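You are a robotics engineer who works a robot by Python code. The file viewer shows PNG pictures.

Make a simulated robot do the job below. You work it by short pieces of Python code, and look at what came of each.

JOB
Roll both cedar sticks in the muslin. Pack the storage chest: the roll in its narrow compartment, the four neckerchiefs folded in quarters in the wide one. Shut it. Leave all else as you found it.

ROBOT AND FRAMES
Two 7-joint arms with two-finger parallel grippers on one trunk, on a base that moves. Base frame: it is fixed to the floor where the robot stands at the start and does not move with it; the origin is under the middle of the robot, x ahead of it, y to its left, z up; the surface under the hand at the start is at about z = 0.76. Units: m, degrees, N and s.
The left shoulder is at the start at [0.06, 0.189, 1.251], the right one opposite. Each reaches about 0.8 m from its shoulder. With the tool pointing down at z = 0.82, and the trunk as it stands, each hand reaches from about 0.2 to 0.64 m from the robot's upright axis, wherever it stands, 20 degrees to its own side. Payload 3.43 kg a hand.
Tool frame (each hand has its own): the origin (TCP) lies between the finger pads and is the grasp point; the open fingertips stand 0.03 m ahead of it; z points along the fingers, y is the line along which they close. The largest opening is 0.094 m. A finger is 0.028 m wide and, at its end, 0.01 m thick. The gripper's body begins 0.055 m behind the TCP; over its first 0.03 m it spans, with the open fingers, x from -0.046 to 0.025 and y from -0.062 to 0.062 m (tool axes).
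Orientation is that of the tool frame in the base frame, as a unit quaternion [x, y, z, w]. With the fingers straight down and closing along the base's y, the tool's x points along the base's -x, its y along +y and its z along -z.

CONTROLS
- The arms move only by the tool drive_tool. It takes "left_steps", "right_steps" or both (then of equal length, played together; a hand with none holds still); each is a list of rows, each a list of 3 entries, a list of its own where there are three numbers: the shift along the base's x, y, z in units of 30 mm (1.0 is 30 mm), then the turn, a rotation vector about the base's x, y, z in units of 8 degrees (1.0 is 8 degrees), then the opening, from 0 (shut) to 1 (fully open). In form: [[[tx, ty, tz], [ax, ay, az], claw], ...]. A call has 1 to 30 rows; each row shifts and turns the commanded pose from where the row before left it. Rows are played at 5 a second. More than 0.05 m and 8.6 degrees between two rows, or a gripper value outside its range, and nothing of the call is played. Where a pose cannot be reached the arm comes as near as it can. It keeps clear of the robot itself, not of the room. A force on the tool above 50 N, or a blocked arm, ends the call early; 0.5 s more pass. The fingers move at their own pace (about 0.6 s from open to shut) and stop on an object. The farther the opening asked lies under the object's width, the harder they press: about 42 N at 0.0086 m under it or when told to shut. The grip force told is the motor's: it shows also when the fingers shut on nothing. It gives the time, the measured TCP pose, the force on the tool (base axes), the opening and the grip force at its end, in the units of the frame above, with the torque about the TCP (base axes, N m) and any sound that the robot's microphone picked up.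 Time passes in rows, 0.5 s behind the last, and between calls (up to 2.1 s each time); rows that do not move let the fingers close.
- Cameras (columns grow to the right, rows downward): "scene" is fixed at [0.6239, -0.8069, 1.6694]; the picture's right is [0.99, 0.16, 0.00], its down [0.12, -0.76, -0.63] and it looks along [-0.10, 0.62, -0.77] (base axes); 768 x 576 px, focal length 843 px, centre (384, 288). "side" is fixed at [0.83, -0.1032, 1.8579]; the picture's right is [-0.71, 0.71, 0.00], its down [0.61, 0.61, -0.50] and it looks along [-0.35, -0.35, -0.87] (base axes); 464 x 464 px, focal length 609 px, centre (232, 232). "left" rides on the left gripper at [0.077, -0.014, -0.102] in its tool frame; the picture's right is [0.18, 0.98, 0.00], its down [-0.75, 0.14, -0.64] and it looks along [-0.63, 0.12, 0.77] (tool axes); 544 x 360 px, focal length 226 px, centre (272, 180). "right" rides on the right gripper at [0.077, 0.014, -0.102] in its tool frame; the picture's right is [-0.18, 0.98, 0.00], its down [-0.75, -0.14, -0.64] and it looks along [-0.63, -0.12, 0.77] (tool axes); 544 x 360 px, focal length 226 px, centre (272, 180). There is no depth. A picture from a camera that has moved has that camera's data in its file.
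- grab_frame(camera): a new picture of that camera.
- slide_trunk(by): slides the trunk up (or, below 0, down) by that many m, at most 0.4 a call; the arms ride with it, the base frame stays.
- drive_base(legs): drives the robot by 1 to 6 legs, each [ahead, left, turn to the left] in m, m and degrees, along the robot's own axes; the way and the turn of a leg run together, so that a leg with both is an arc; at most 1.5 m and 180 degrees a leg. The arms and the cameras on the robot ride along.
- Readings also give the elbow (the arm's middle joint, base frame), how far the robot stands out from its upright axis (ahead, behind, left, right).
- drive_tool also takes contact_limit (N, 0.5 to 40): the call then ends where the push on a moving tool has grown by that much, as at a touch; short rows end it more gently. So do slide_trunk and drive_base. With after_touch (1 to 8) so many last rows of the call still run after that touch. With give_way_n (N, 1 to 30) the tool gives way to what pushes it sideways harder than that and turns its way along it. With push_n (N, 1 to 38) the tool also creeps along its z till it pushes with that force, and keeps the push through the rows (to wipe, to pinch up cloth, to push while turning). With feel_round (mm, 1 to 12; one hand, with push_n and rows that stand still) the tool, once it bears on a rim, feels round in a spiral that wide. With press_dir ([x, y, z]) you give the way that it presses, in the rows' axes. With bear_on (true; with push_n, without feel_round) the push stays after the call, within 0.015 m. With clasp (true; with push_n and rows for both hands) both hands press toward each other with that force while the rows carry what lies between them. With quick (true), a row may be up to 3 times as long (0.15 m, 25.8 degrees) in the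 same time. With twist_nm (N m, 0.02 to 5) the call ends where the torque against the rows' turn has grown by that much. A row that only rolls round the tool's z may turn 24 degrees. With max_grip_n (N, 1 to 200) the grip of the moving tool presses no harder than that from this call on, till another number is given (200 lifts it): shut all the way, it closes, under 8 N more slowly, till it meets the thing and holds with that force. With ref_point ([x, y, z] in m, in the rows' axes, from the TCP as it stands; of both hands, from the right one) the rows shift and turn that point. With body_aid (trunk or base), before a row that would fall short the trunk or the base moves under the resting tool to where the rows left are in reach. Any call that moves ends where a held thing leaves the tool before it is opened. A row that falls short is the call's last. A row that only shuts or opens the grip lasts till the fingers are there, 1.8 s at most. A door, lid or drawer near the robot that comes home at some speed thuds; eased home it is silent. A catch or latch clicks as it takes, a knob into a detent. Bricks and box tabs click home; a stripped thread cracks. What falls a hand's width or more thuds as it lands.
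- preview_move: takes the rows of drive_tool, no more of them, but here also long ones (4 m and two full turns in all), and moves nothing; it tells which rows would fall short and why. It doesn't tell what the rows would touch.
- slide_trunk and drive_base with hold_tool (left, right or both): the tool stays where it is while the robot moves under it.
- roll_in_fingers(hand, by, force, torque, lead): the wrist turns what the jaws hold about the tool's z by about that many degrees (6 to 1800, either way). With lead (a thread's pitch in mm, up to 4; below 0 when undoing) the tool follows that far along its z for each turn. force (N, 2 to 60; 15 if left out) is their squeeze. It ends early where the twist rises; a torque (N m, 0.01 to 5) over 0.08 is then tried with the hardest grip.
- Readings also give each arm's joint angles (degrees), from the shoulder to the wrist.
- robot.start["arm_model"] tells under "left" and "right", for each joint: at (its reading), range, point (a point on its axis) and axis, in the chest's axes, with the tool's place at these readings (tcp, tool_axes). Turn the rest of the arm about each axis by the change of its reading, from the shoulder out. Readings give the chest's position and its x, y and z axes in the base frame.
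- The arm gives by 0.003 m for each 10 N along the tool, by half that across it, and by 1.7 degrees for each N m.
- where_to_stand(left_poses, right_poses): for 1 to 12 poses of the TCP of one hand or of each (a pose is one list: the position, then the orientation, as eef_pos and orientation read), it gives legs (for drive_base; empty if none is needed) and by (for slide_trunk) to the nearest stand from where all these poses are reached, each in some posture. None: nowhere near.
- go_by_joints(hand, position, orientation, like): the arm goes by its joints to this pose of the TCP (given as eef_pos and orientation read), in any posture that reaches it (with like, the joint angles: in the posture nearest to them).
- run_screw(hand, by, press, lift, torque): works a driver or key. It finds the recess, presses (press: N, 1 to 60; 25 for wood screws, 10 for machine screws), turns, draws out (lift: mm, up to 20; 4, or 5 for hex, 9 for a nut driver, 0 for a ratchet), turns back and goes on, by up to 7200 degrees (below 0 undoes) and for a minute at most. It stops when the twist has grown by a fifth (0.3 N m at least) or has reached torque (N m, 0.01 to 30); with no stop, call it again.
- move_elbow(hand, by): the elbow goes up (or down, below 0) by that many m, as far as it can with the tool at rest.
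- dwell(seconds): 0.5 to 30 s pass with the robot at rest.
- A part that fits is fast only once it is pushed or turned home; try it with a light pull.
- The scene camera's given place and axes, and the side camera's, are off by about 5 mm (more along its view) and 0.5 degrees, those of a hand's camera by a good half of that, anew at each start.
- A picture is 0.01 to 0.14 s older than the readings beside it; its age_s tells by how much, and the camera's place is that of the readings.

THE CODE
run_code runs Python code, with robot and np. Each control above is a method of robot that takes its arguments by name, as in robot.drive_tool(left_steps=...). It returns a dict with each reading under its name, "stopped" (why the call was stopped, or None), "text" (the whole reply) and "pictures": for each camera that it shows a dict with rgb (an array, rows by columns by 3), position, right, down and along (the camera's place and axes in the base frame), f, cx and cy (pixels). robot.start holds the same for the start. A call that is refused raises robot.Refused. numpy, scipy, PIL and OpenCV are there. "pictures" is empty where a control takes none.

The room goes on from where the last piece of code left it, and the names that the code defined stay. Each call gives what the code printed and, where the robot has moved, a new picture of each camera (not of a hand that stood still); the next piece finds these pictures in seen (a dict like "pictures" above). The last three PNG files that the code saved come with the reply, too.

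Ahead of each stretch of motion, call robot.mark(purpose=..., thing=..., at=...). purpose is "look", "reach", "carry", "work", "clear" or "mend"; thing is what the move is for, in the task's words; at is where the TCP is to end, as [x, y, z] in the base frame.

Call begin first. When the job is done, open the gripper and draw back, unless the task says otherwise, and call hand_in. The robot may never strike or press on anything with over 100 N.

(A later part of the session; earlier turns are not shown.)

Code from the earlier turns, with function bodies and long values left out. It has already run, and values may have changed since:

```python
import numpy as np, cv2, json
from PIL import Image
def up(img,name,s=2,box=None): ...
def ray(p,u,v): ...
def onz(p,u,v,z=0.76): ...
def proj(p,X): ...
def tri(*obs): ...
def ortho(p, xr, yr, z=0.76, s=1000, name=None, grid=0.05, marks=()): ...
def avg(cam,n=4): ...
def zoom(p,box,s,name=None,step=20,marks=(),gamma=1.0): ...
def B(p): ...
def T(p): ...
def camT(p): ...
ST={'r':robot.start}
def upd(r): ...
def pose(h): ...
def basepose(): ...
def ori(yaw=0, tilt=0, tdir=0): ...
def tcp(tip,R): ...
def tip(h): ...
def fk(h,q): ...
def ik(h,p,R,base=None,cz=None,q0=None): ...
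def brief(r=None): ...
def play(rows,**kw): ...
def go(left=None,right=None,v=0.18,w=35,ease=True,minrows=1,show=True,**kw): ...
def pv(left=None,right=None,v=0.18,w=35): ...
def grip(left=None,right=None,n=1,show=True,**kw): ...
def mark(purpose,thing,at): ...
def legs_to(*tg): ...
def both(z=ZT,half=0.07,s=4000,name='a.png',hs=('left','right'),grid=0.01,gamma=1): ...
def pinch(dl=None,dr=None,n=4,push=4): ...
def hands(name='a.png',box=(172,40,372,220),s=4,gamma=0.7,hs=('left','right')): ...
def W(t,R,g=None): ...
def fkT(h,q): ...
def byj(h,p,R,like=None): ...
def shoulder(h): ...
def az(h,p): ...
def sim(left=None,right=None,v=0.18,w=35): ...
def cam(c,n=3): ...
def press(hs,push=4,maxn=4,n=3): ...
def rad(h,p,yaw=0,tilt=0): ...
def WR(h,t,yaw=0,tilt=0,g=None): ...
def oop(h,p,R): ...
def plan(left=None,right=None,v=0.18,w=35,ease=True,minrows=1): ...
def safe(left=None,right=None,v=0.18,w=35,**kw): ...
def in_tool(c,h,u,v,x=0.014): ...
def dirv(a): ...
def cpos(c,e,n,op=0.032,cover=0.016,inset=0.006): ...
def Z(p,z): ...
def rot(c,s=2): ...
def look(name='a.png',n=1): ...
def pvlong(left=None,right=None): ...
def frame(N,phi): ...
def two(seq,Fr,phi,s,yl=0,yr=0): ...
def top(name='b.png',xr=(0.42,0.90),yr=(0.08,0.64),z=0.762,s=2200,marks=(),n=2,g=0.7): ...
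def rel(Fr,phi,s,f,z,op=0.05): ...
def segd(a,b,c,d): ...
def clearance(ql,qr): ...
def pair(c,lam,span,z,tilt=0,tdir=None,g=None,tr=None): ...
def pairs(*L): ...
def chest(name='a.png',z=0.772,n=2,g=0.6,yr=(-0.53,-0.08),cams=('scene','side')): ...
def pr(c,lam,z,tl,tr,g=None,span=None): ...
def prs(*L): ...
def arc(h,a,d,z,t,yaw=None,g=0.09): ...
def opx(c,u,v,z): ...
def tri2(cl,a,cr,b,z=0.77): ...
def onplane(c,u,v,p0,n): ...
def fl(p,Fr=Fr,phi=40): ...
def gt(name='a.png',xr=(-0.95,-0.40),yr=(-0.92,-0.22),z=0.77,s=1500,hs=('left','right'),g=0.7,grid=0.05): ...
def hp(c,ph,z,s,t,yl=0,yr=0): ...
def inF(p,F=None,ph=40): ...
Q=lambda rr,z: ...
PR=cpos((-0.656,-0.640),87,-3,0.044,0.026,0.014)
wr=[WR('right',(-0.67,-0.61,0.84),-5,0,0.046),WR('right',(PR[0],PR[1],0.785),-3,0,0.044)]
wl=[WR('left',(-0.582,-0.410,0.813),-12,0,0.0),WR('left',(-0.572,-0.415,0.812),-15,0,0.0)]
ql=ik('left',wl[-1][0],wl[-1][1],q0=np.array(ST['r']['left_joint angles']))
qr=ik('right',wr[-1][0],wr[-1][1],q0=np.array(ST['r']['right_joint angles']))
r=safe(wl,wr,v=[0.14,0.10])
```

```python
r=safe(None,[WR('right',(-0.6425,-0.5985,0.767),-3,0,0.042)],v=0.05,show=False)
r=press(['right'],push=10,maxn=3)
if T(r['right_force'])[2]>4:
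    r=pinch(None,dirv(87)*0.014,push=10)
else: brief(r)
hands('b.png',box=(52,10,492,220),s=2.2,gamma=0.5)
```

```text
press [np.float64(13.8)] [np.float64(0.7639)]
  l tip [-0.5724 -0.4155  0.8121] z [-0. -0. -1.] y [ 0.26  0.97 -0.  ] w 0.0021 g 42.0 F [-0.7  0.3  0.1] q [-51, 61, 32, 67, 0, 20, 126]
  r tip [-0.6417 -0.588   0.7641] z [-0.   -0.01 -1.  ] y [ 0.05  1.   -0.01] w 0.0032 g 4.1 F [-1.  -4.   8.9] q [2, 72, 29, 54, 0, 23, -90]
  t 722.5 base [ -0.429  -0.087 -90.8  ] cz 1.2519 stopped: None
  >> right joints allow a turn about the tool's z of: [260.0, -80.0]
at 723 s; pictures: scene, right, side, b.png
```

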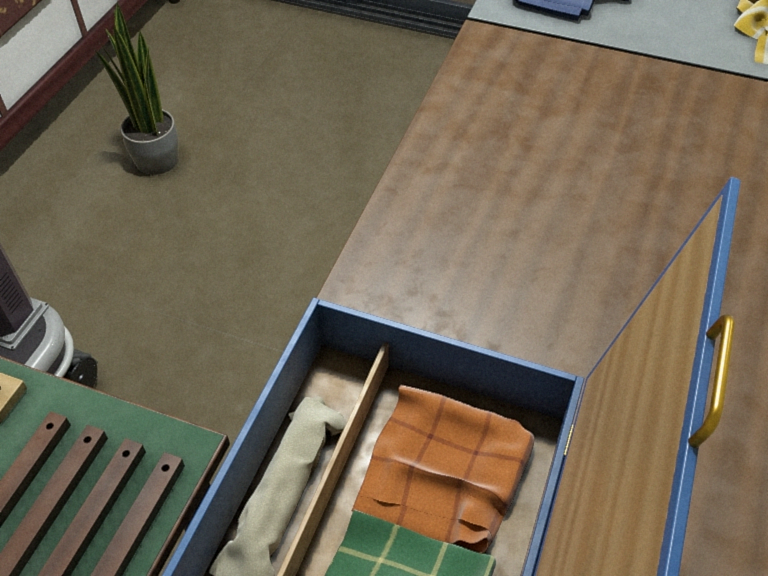

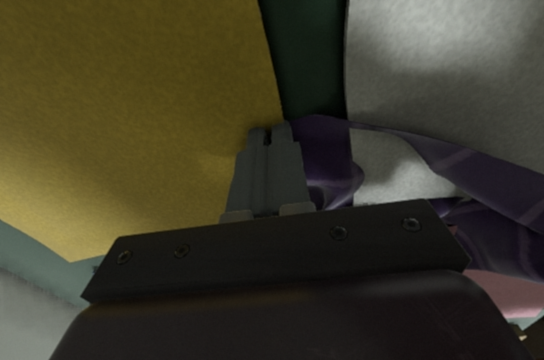

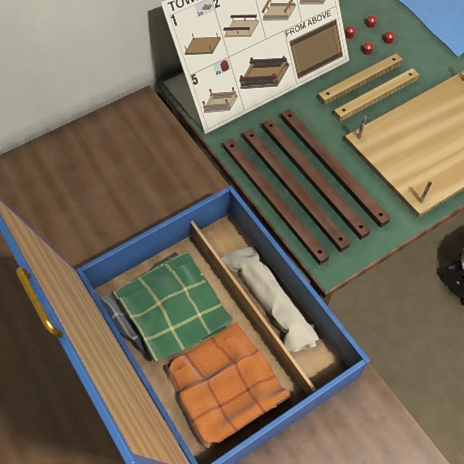

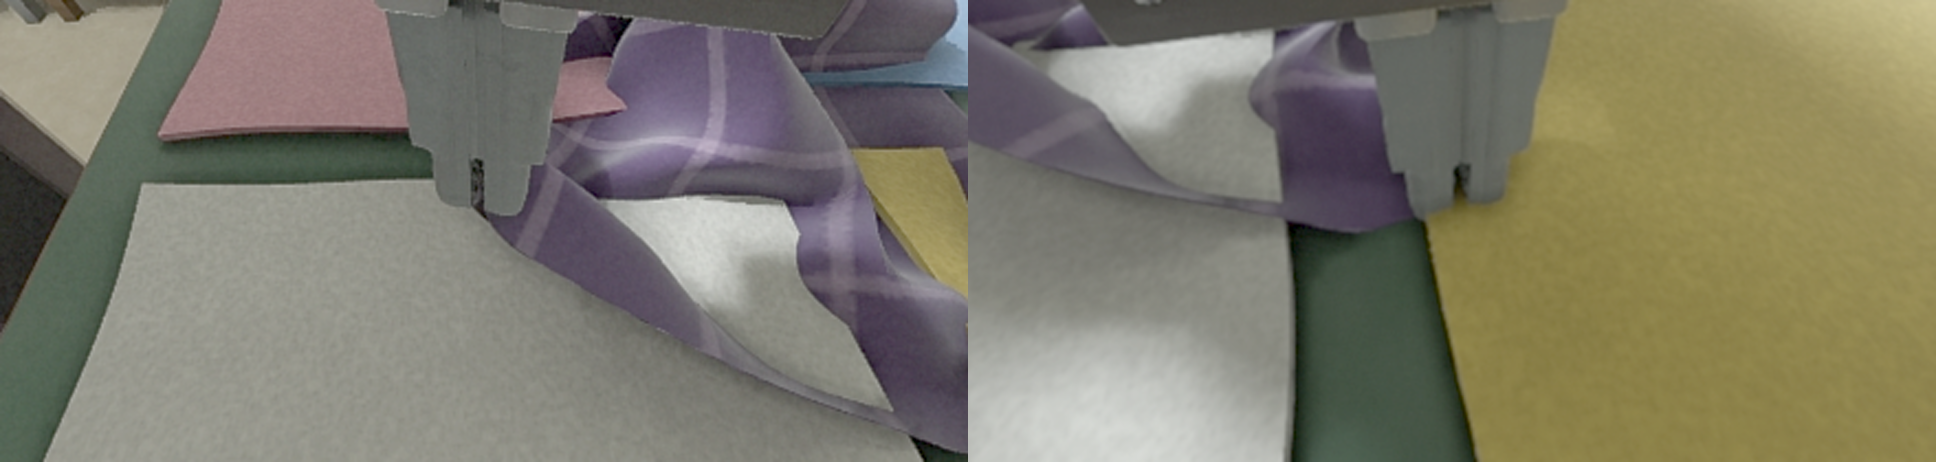

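```python
def hp(c,ph,z,s,t,yl=0,yr=0,dz=0):
    F=frame(c,ph); return WR('left',F(0,s,z+dz),ph+yl,t,0.0),WR('right',F(0,-s,z-dz),ph+yr,t,0.0)
L=[hp((-0.605,-0.503),-22,0.815,0.091,0,5,14,0.015),hp((-0.565,-0.50),-36,0.96,0.092,3),hp((-0.535,-0.445),-51,1.14,0.092,8)]
wl=[a for a,b in L]; wr=[b for a,b in L]
sim(wl,wr,0.14)
mark('carry','purple neckerchief',(-0.606,-0.503,1.14))
r=safe(wl,wr,v=[0.07,0.14,0.15])
hands('b.png',box=(0,0,544,260),s=1.8,gamma=0.55)
```

```text
left [(0, 22, 123), (0, 21, 116), (0, 20, 107), (0, 20, 99), (0, 22, 93), (0, 26, 89), (0, 30, 85), (0, 36, 82)]
right [(0, 25, -84), (0, 25, -74), (0, 25, -64), (0, 27, -55), (0, 30, -50), (0, 32, -45), (0, 35, -41), (0, 38, -37)]
  l tip [-0.4629 -0.3864  1.1404] z [-0.09 -0.09 -0.99] y [ 0.77  0.62 -0.13] w 0.0021 g 41.8 F [-0.2  0.4 -0.3] q [-42, -4, 27, 113, 0, 37, 82]
  r tip [-0.6062 -0.4991  1.1351] z [ 0.02 -0.13 -0.99] y [ 0.78  0.62 -0.07] w 0.0017 g 42.3 F [0.  0.3 0. ] q [-2, 0, 29, 106, 1, 38, -38]
  t 726.7 base [ -0.429  -0.087 -90.8  ] cz 1.2519 stopped: None
  >> left joints allow a turn about the tool's z of: [250.0, -90.0] | right joints allow a turn about the tool's z of: [210.0, -130.0]
at 727 s; pictures: scene, right, left, side, b.png
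```

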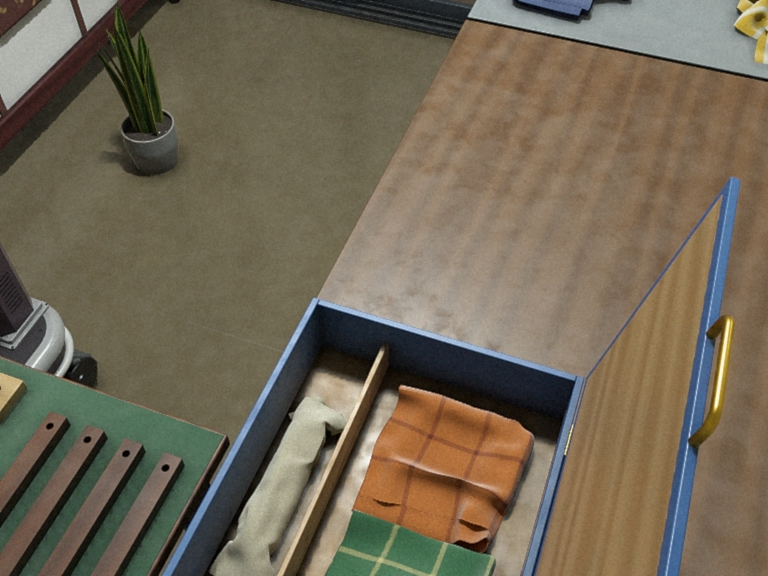

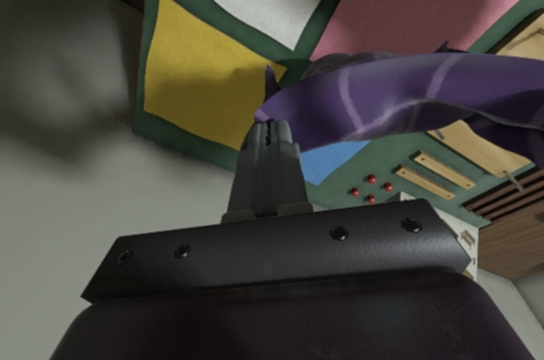

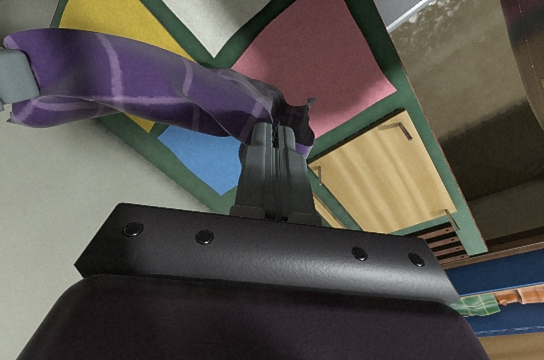

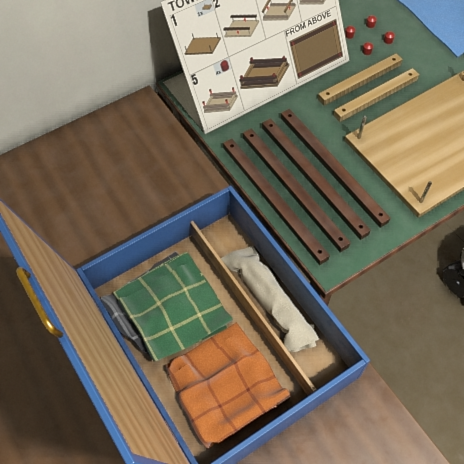

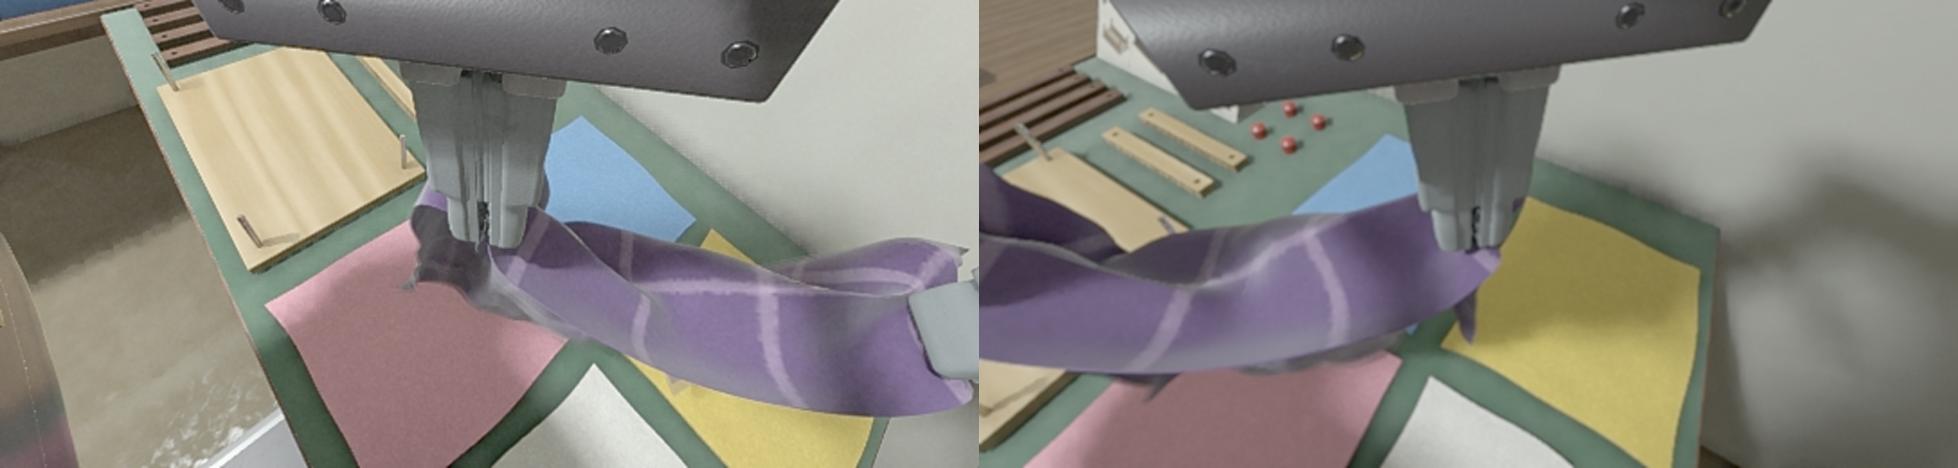

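```python
a,b=hp((-0.535,-0.445),-51,1.145,0.118,8)
r=go([a],[b],v=0.02,contact_limit=1.5)
print(np.linalg.norm(tip('left')-tip('right')))
cl,cr=cam('left'),cam('right')
Image.fromarray(np.vstack([cv2.resize((255*(c['rgb'][:200]/255.)**0.55).astype(np.uint8),None,fx=3,fy=3,interpolation=cv2.INTER_CUBIC) for c in (cl,cr)])).save('b.png')
```

```text
l tip [-0.4511 -0.3771  1.1433] z [-0.09 -0.1  -0.99] y [ 0.77  0.62 -0.14] w 0.0021 g 42.1 F [-1.6 -0.4 -0.2] q [-42, -7, 27, 117, 0, 35, 82]
  r tip [-0.6185 -0.5114  1.141 ] z [ 0.   -0.14 -0.99] y [ 0.78  0.63 -0.08] w 0.0017 g 42.2 F [1.2 1.2 0.2] q [-1, 1, 29, 102, 0, 39, -39]
  t 731.4 base [ -0.429  -0.087 -90.8  ] cz 1.255 stopped: stopped in row 7 (left hand): the force on the tool changed by as much as was asked; the commanded pose now lies on the row's line, as far along as the tool got
  >> left joints allow a turn about the tool's z of: [250.0, -90.0] | right joints allow a turn about the tool's z of: [210.0, -130.0] | stopped in row 7 (left hand): the force on the tool changed by as much as was asked; the commanded pose now lies on the row's line, as far along as the tool got
0.2146698649303465
at 732 s; pictures: scene, right, left, side, b.png
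```

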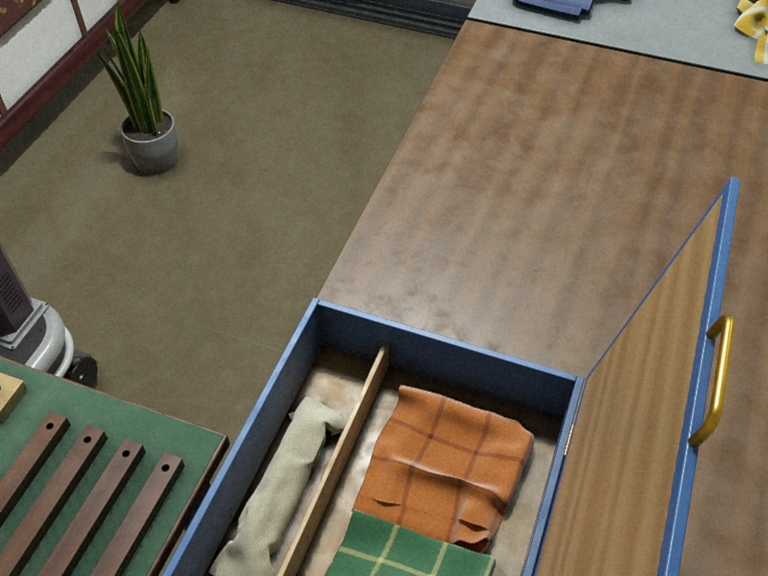

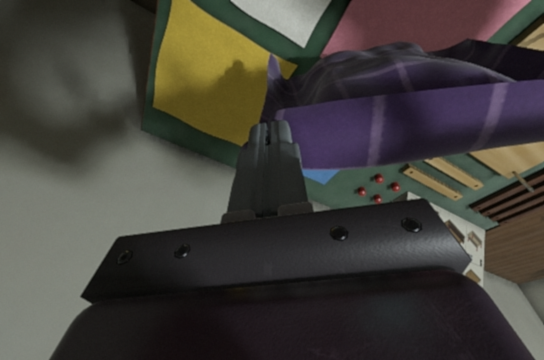

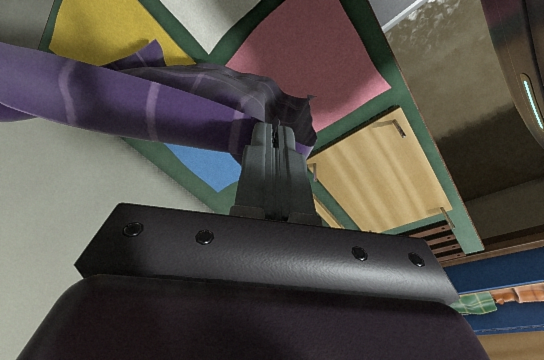

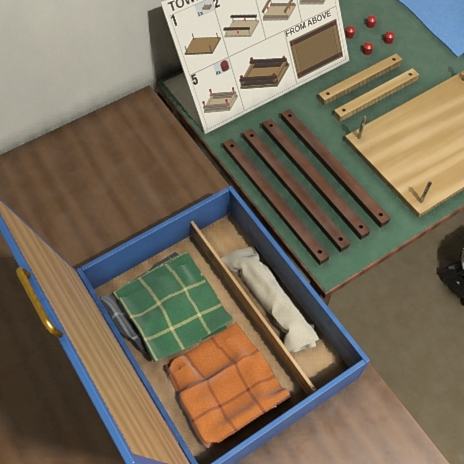

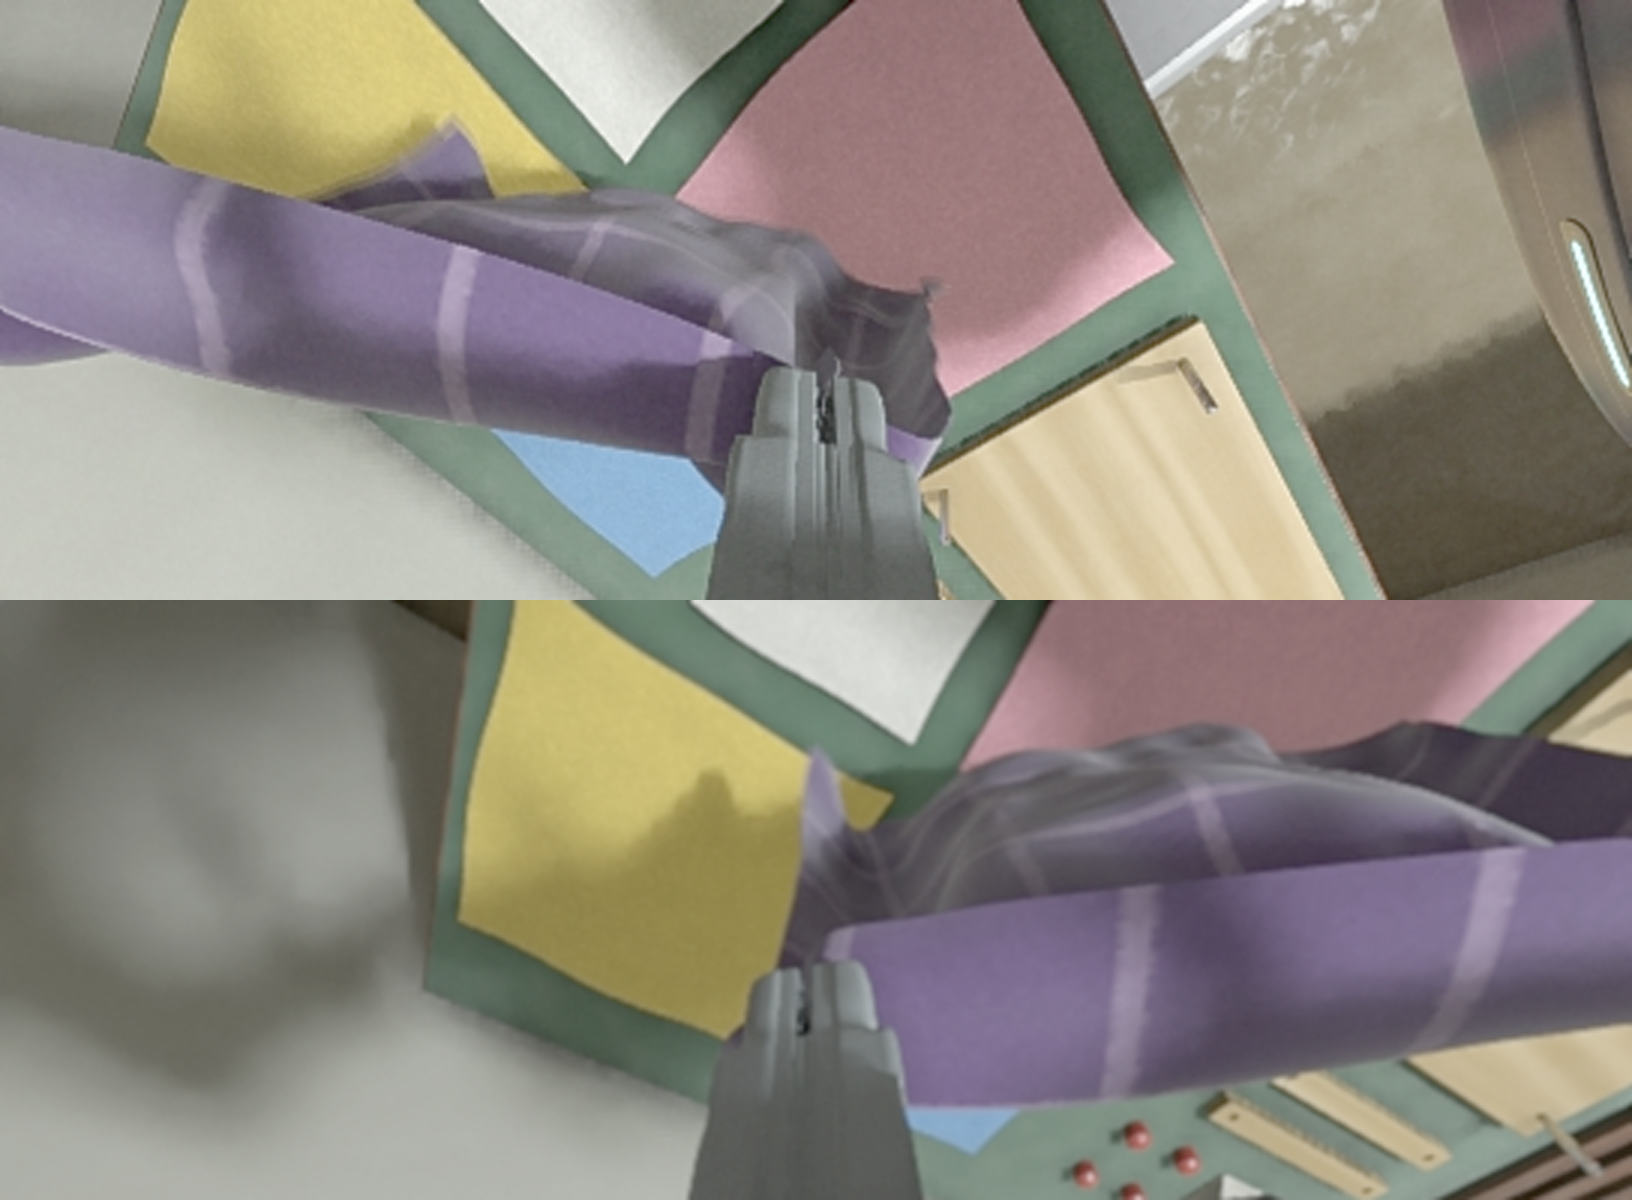

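```python
print(tri((cl,455/3,117/3),(cr,818/3,145/3)),tri((cl,935/3,282/3),(cr,1410/3,122/3)))
mark('carry','purple neckerchief',(0.62,0.14,1.14))
r=upd(robot.drive_base(legs=legs_to([-0.40,0.24,-68],[-0.06,0.34,-4],[0.19,0.323,0]))); brief(r)
r=upd(robot.dwell(seconds=1.0))
cs,cl,cr=cam('scene'),cam('left'),cam('right')
Image.fromarray(np.vstack([cv2.resize((255*(c['rgb'][:200]/255.)**0.55).astype(np.uint8),None,fx=3,fy=3,interpolation=cv2.INTER_CUBIC) for c in (cl,cr)])).save('b.png')
im=cs['rgb'][0:260,380:640]
Image.fromarray(cv2.resize((255*(im/255.)**0.55).astype(np.uint8),None,fx=4,fy=4,interpolation=cv2.INTER_CUBIC)).save('a.png')
```

```text
(array([-0.6201, -0.542 ,  0.8755]), [0.0025, 0.0025]) (array([-0.3892, -0.3901,  0.8879]), [0.0032, 0.0032])
  l tip [0.4774 0.3144 1.1431] z [ 0.1  -0.09 -0.99] y [-0.63  0.76 -0.14] w 0.0021 g 42.7 F [ 0.3 -1.8  0. ] q [-42, -7, 27, 117, 0, 35, 82]
  r tip [0.6153 0.1495 1.1412] z [ 0.13  0.   -0.99] y [-0.64  0.77 -0.08] w 0.0017 g 42.4 F [-1.2  1.1  0.2] q [-1, 1, 29, 102, 0, 39, -39]
  t 739.2 base [0.183 0.329 0.3  ] cz 1.2549 stopped: None
at 741 s; pictures: scene, right, left, side, b.png, a.png
```

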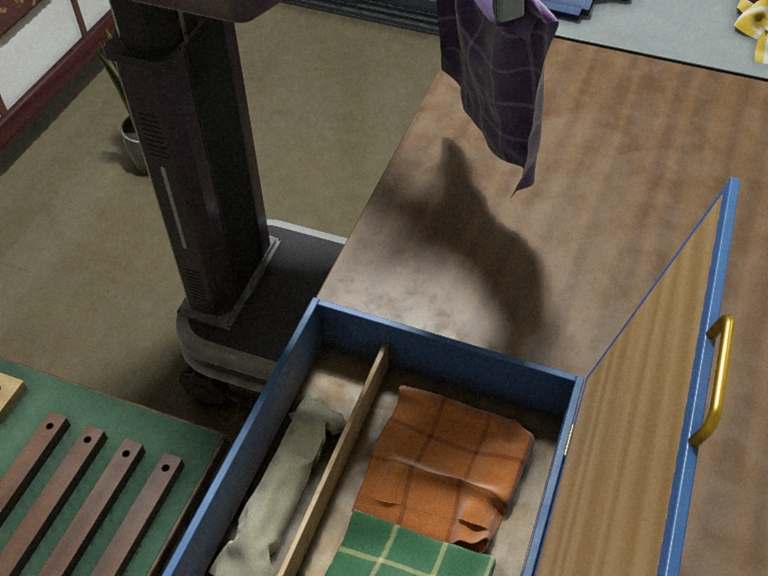

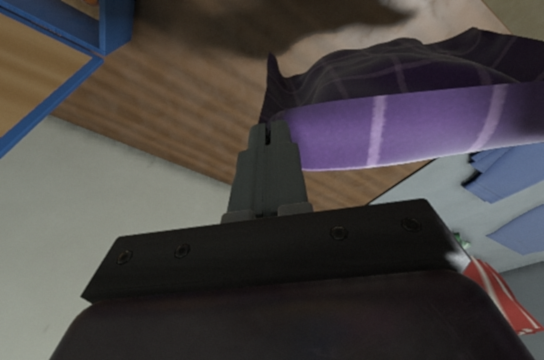

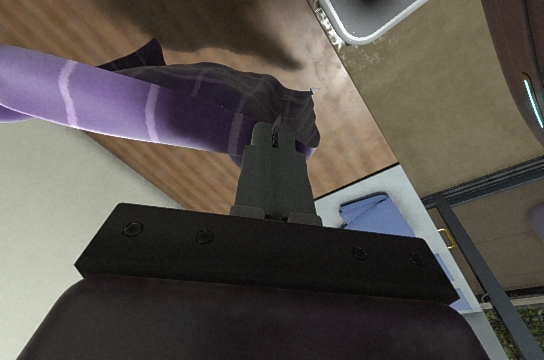

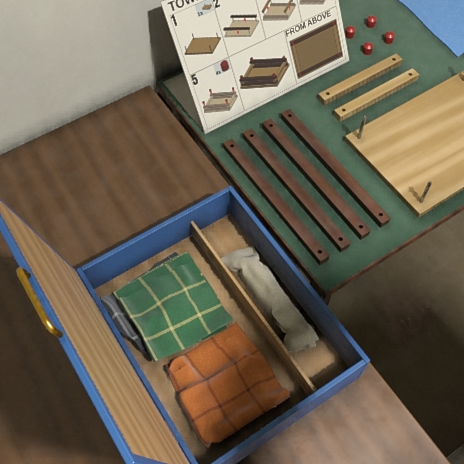

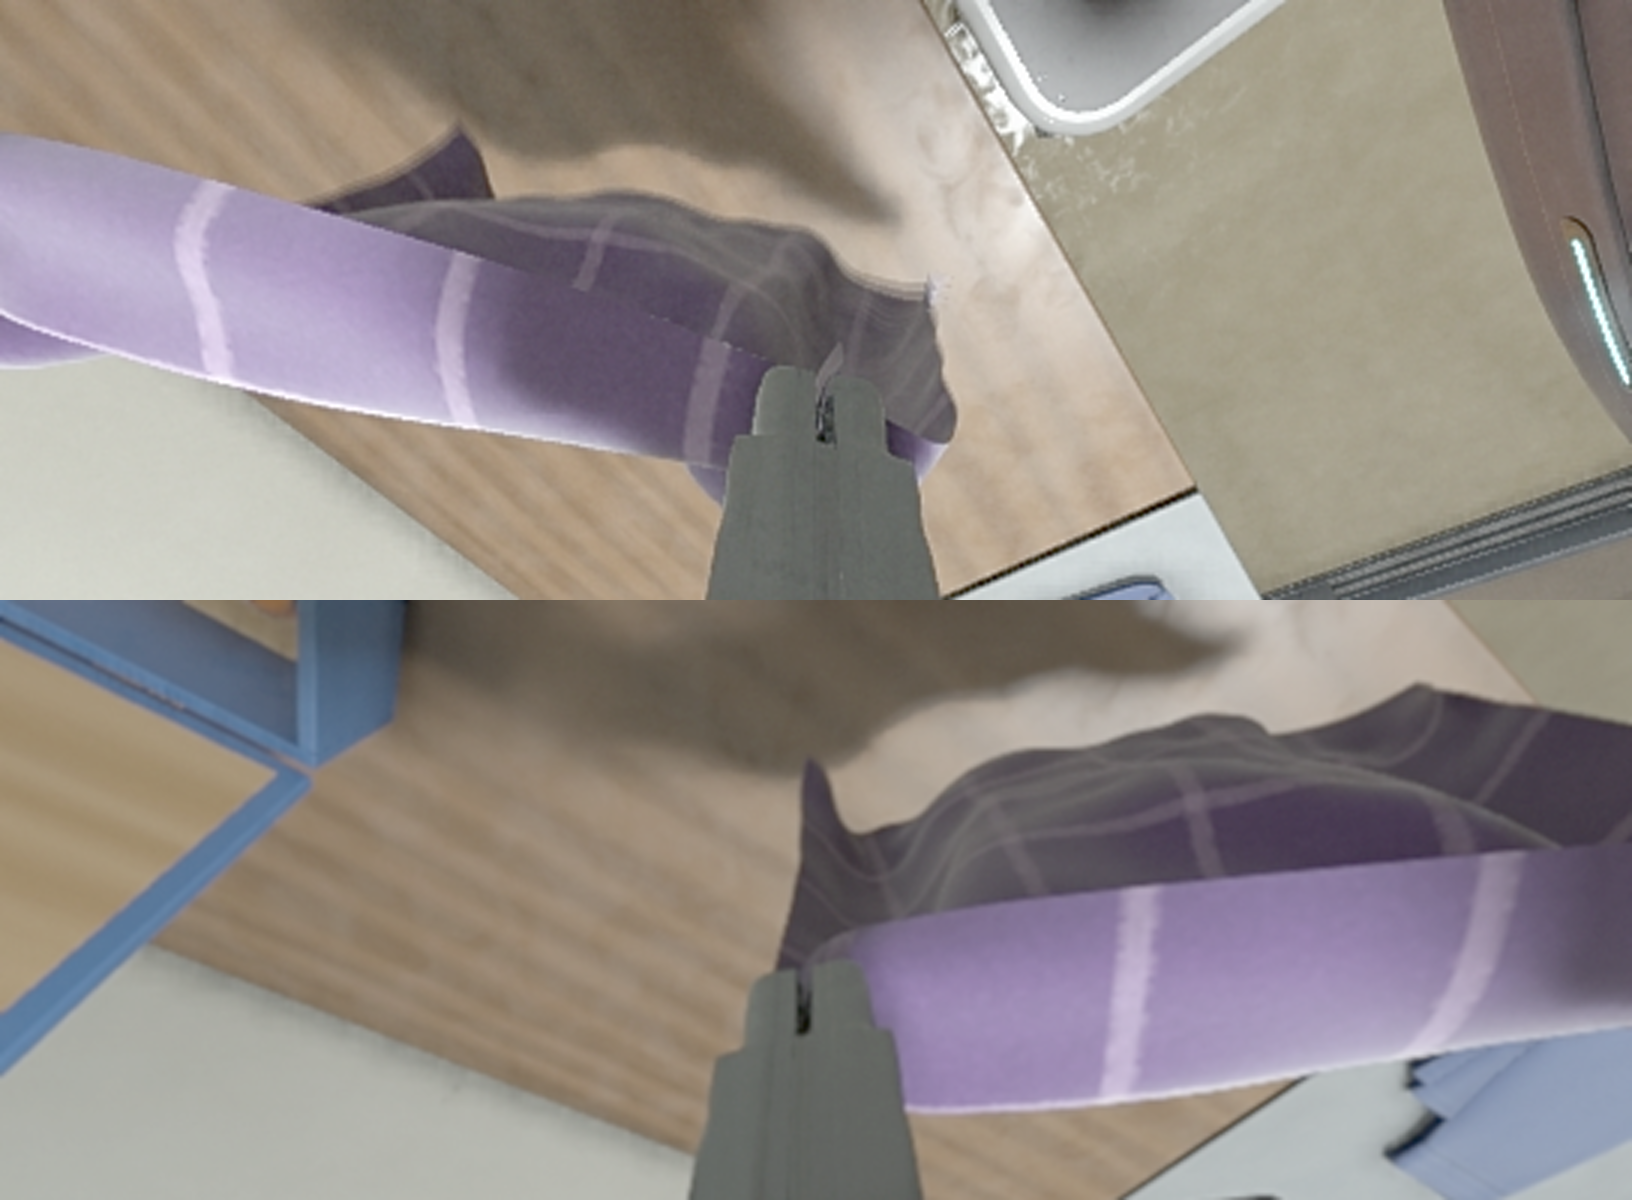

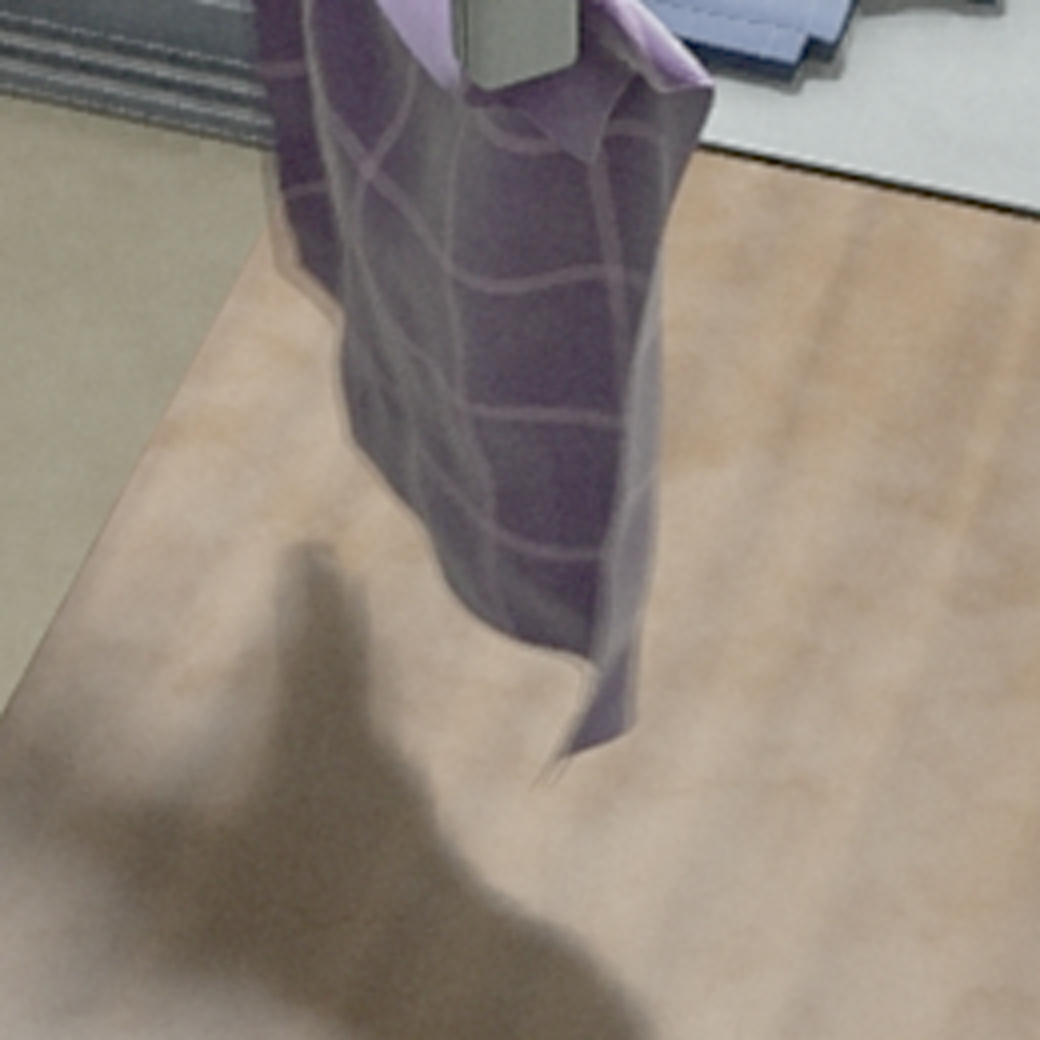

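```python
phi=40; Fr=frame((0.590,0.272),phi); s=0.105
seq=[(-0.072,1.052,8,0.0),(-0.046,1.018,7,0.0),(0.024,0.990,5,0.0),(0.094,0.946,4,0.0),(0.156,0.878,5,0.0)]
wl=[WR('left',Fr(f,s,z+d),40,t) for f,z,t,d in seq]; wr=[WR('right',Fr(f,-s,z-d),40,t+(2 if f>0.1 else 0)) for f,z,t,d in seq]
mark('work','purple neckerchief',Fr(0.156,-s,0.878))
r=safe(wl,wr,v=[0.09,0.09,0.12,0.12,0.10])
top(xr=(0.42,0.88),yr=(0.08,0.62),s=2300)
hands('a.png',box=(72,0,472,220),s=2.4,gamma=0.55)
```

```text
l tip [0.6419 0.4535 0.8774] z [ 0.08 -0.01 -1.  ] y [-0.64  0.77 -0.06] w 0.0021 g 42.0 F [-0.6 -0.5  0. ] q [-10, 45, 34, 85, -1, 11, 50]
  r tip [0.778  0.2916 0.8777] z [ 0.12  0.03 -0.99] y [-0.64  0.77 -0.05] w 0.0017 g 41.8 F [-0.5  0.   0.2] q [-15, 69, 20, 47, 0, 38, -24]
  t 746.2 base [0.183 0.329 0.3  ] cz 1.2552 stopped: None
  >> left joints allow a turn about the tool's z of: [220.0, -120.0] | right joints allow a turn about the tool's z of: [190.0, -140.0]
at 746 s; pictures: scene, right, left, side, b.png, a.png
```

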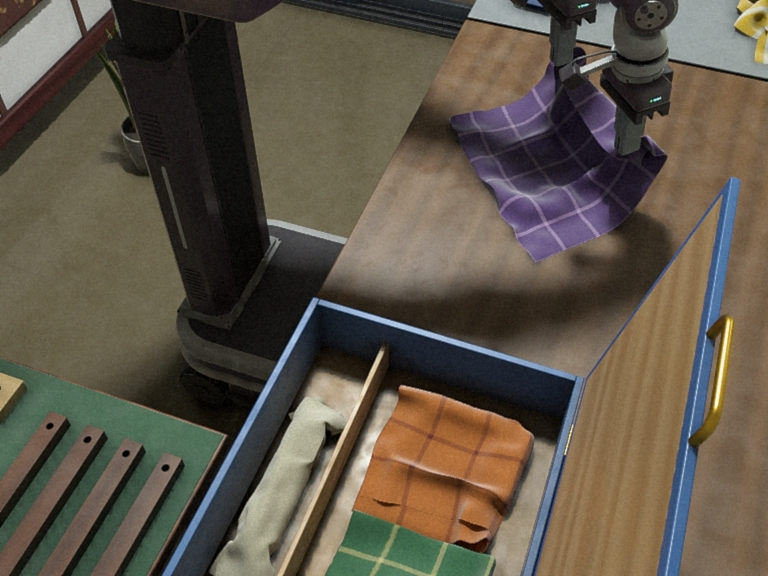

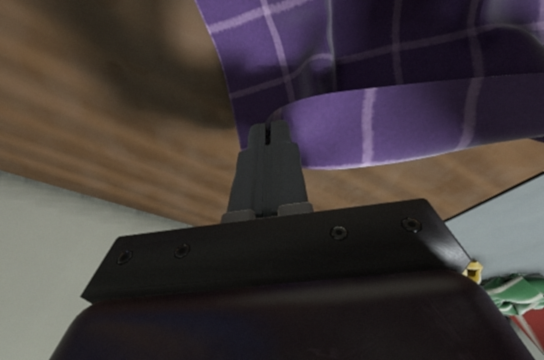

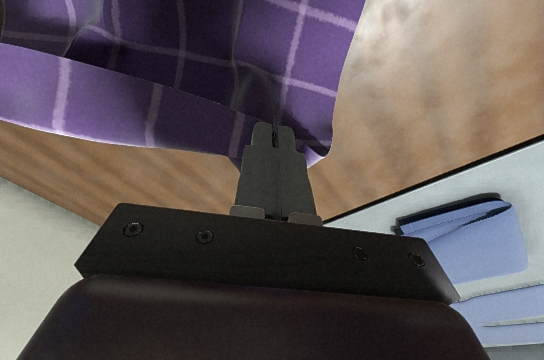

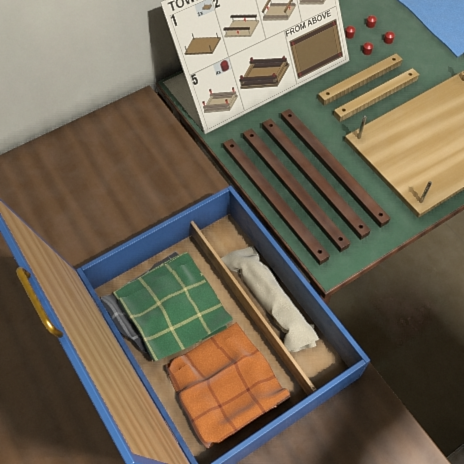

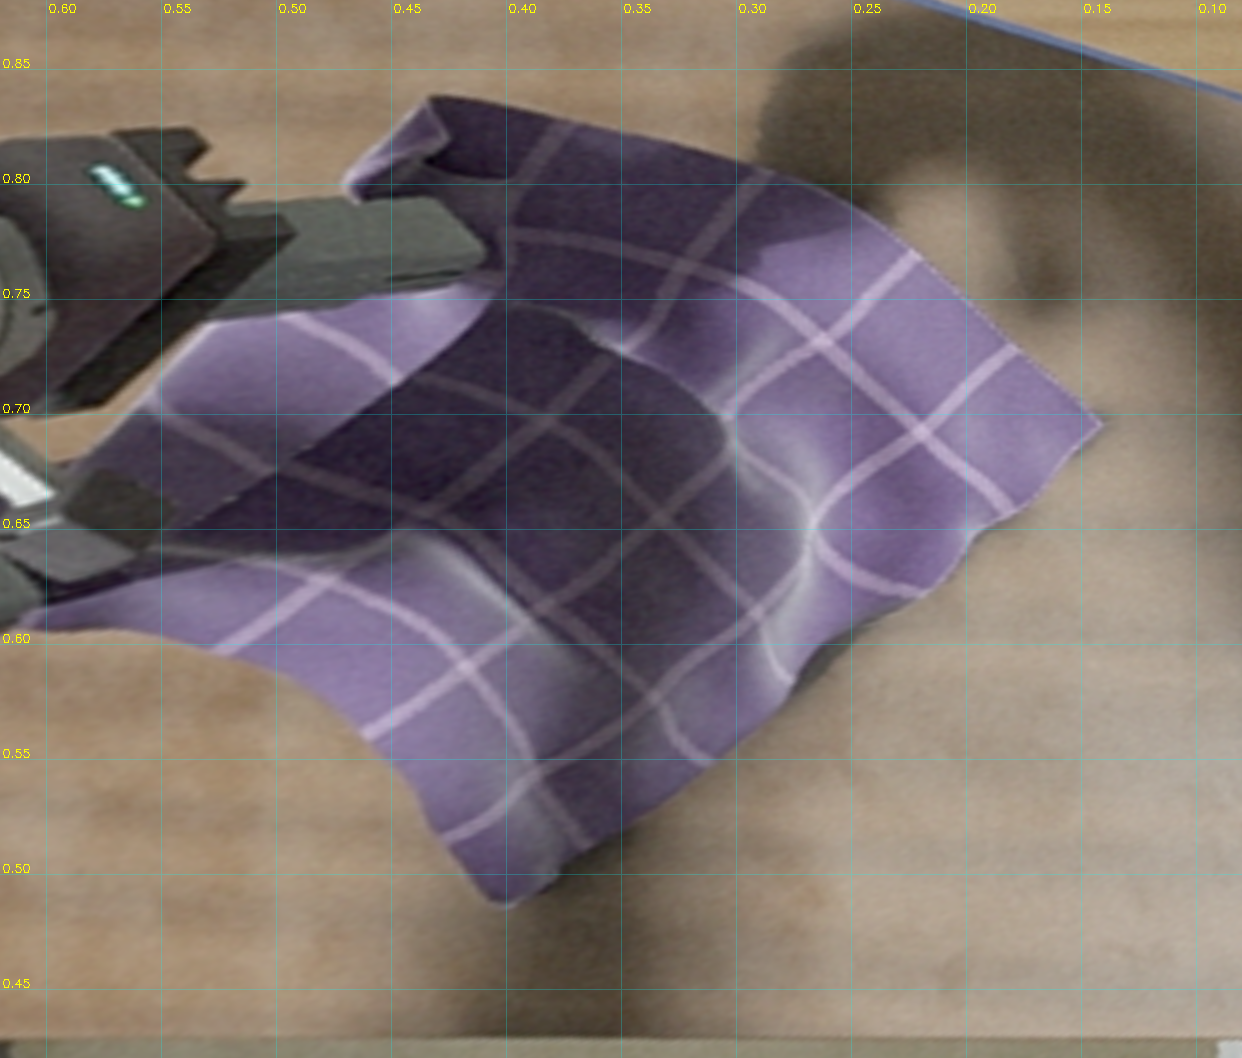

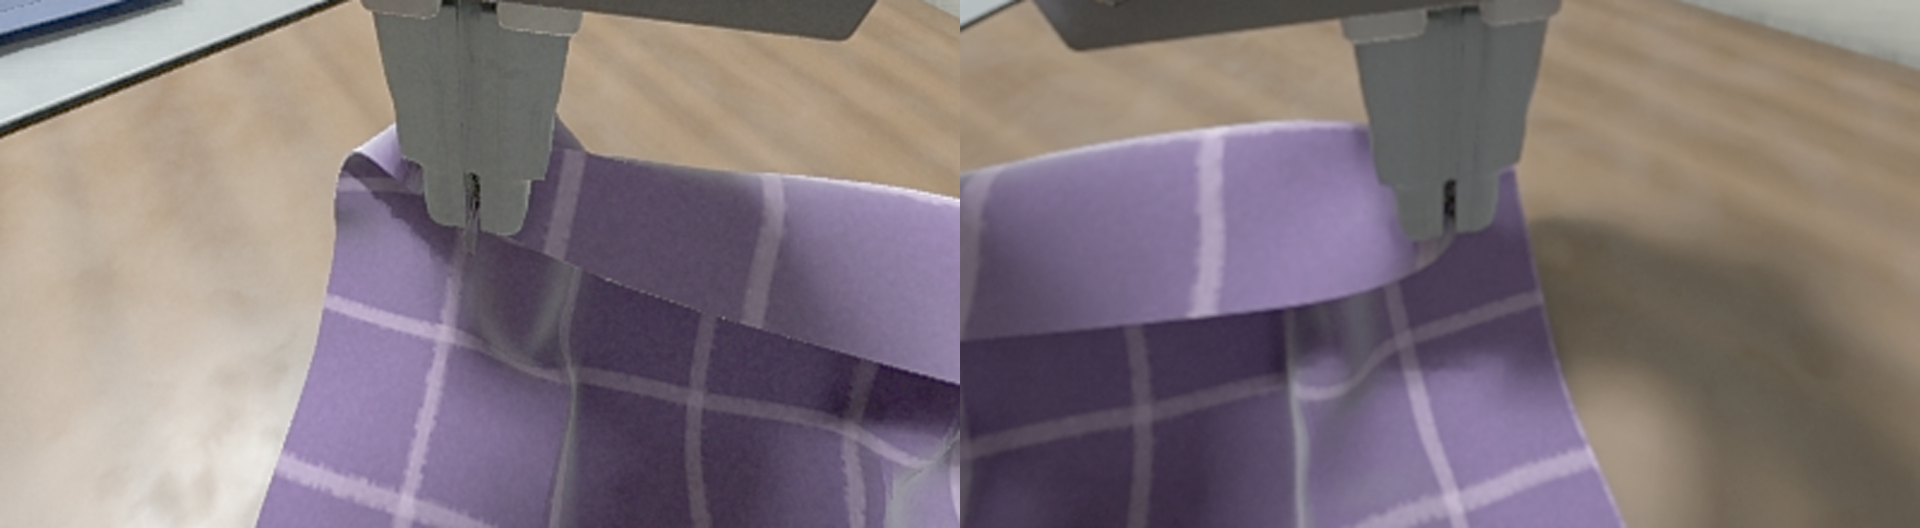

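```python
c=cam('scene',6)
im=c['rgb'][30:180,520:680]
a=cv2.resize((255*(im/255.)**0.45).astype(np.uint8),None,fx=6,fy=6,interpolation=cv2.INTER_CUBIC)
im=c['rgb'][90:160,435:515]
b=cv2.resize((255*(im/255.)**0.45).astype(np.uint8),(900,900*70//80),interpolation=cv2.INTER_CUBIC)
b=np.vstack([b,np.zeros((900-b.shape[0],900,3),np.uint8)])
Image.fromarray(np.hstack([a,b])).save('a.png')
im=avg('left',6)['rgb'][70:190,210:350]
Image.fromarray(cv2.resize((255*(im/255.)**0.45).astype(np.uint8),None,fx=8,fy=8,interpolation=cv2.INTER_CUBIC)[::-1,::-1]).save('b.png')
```

```text
at 746 s; pictures: a.png, b.png
```

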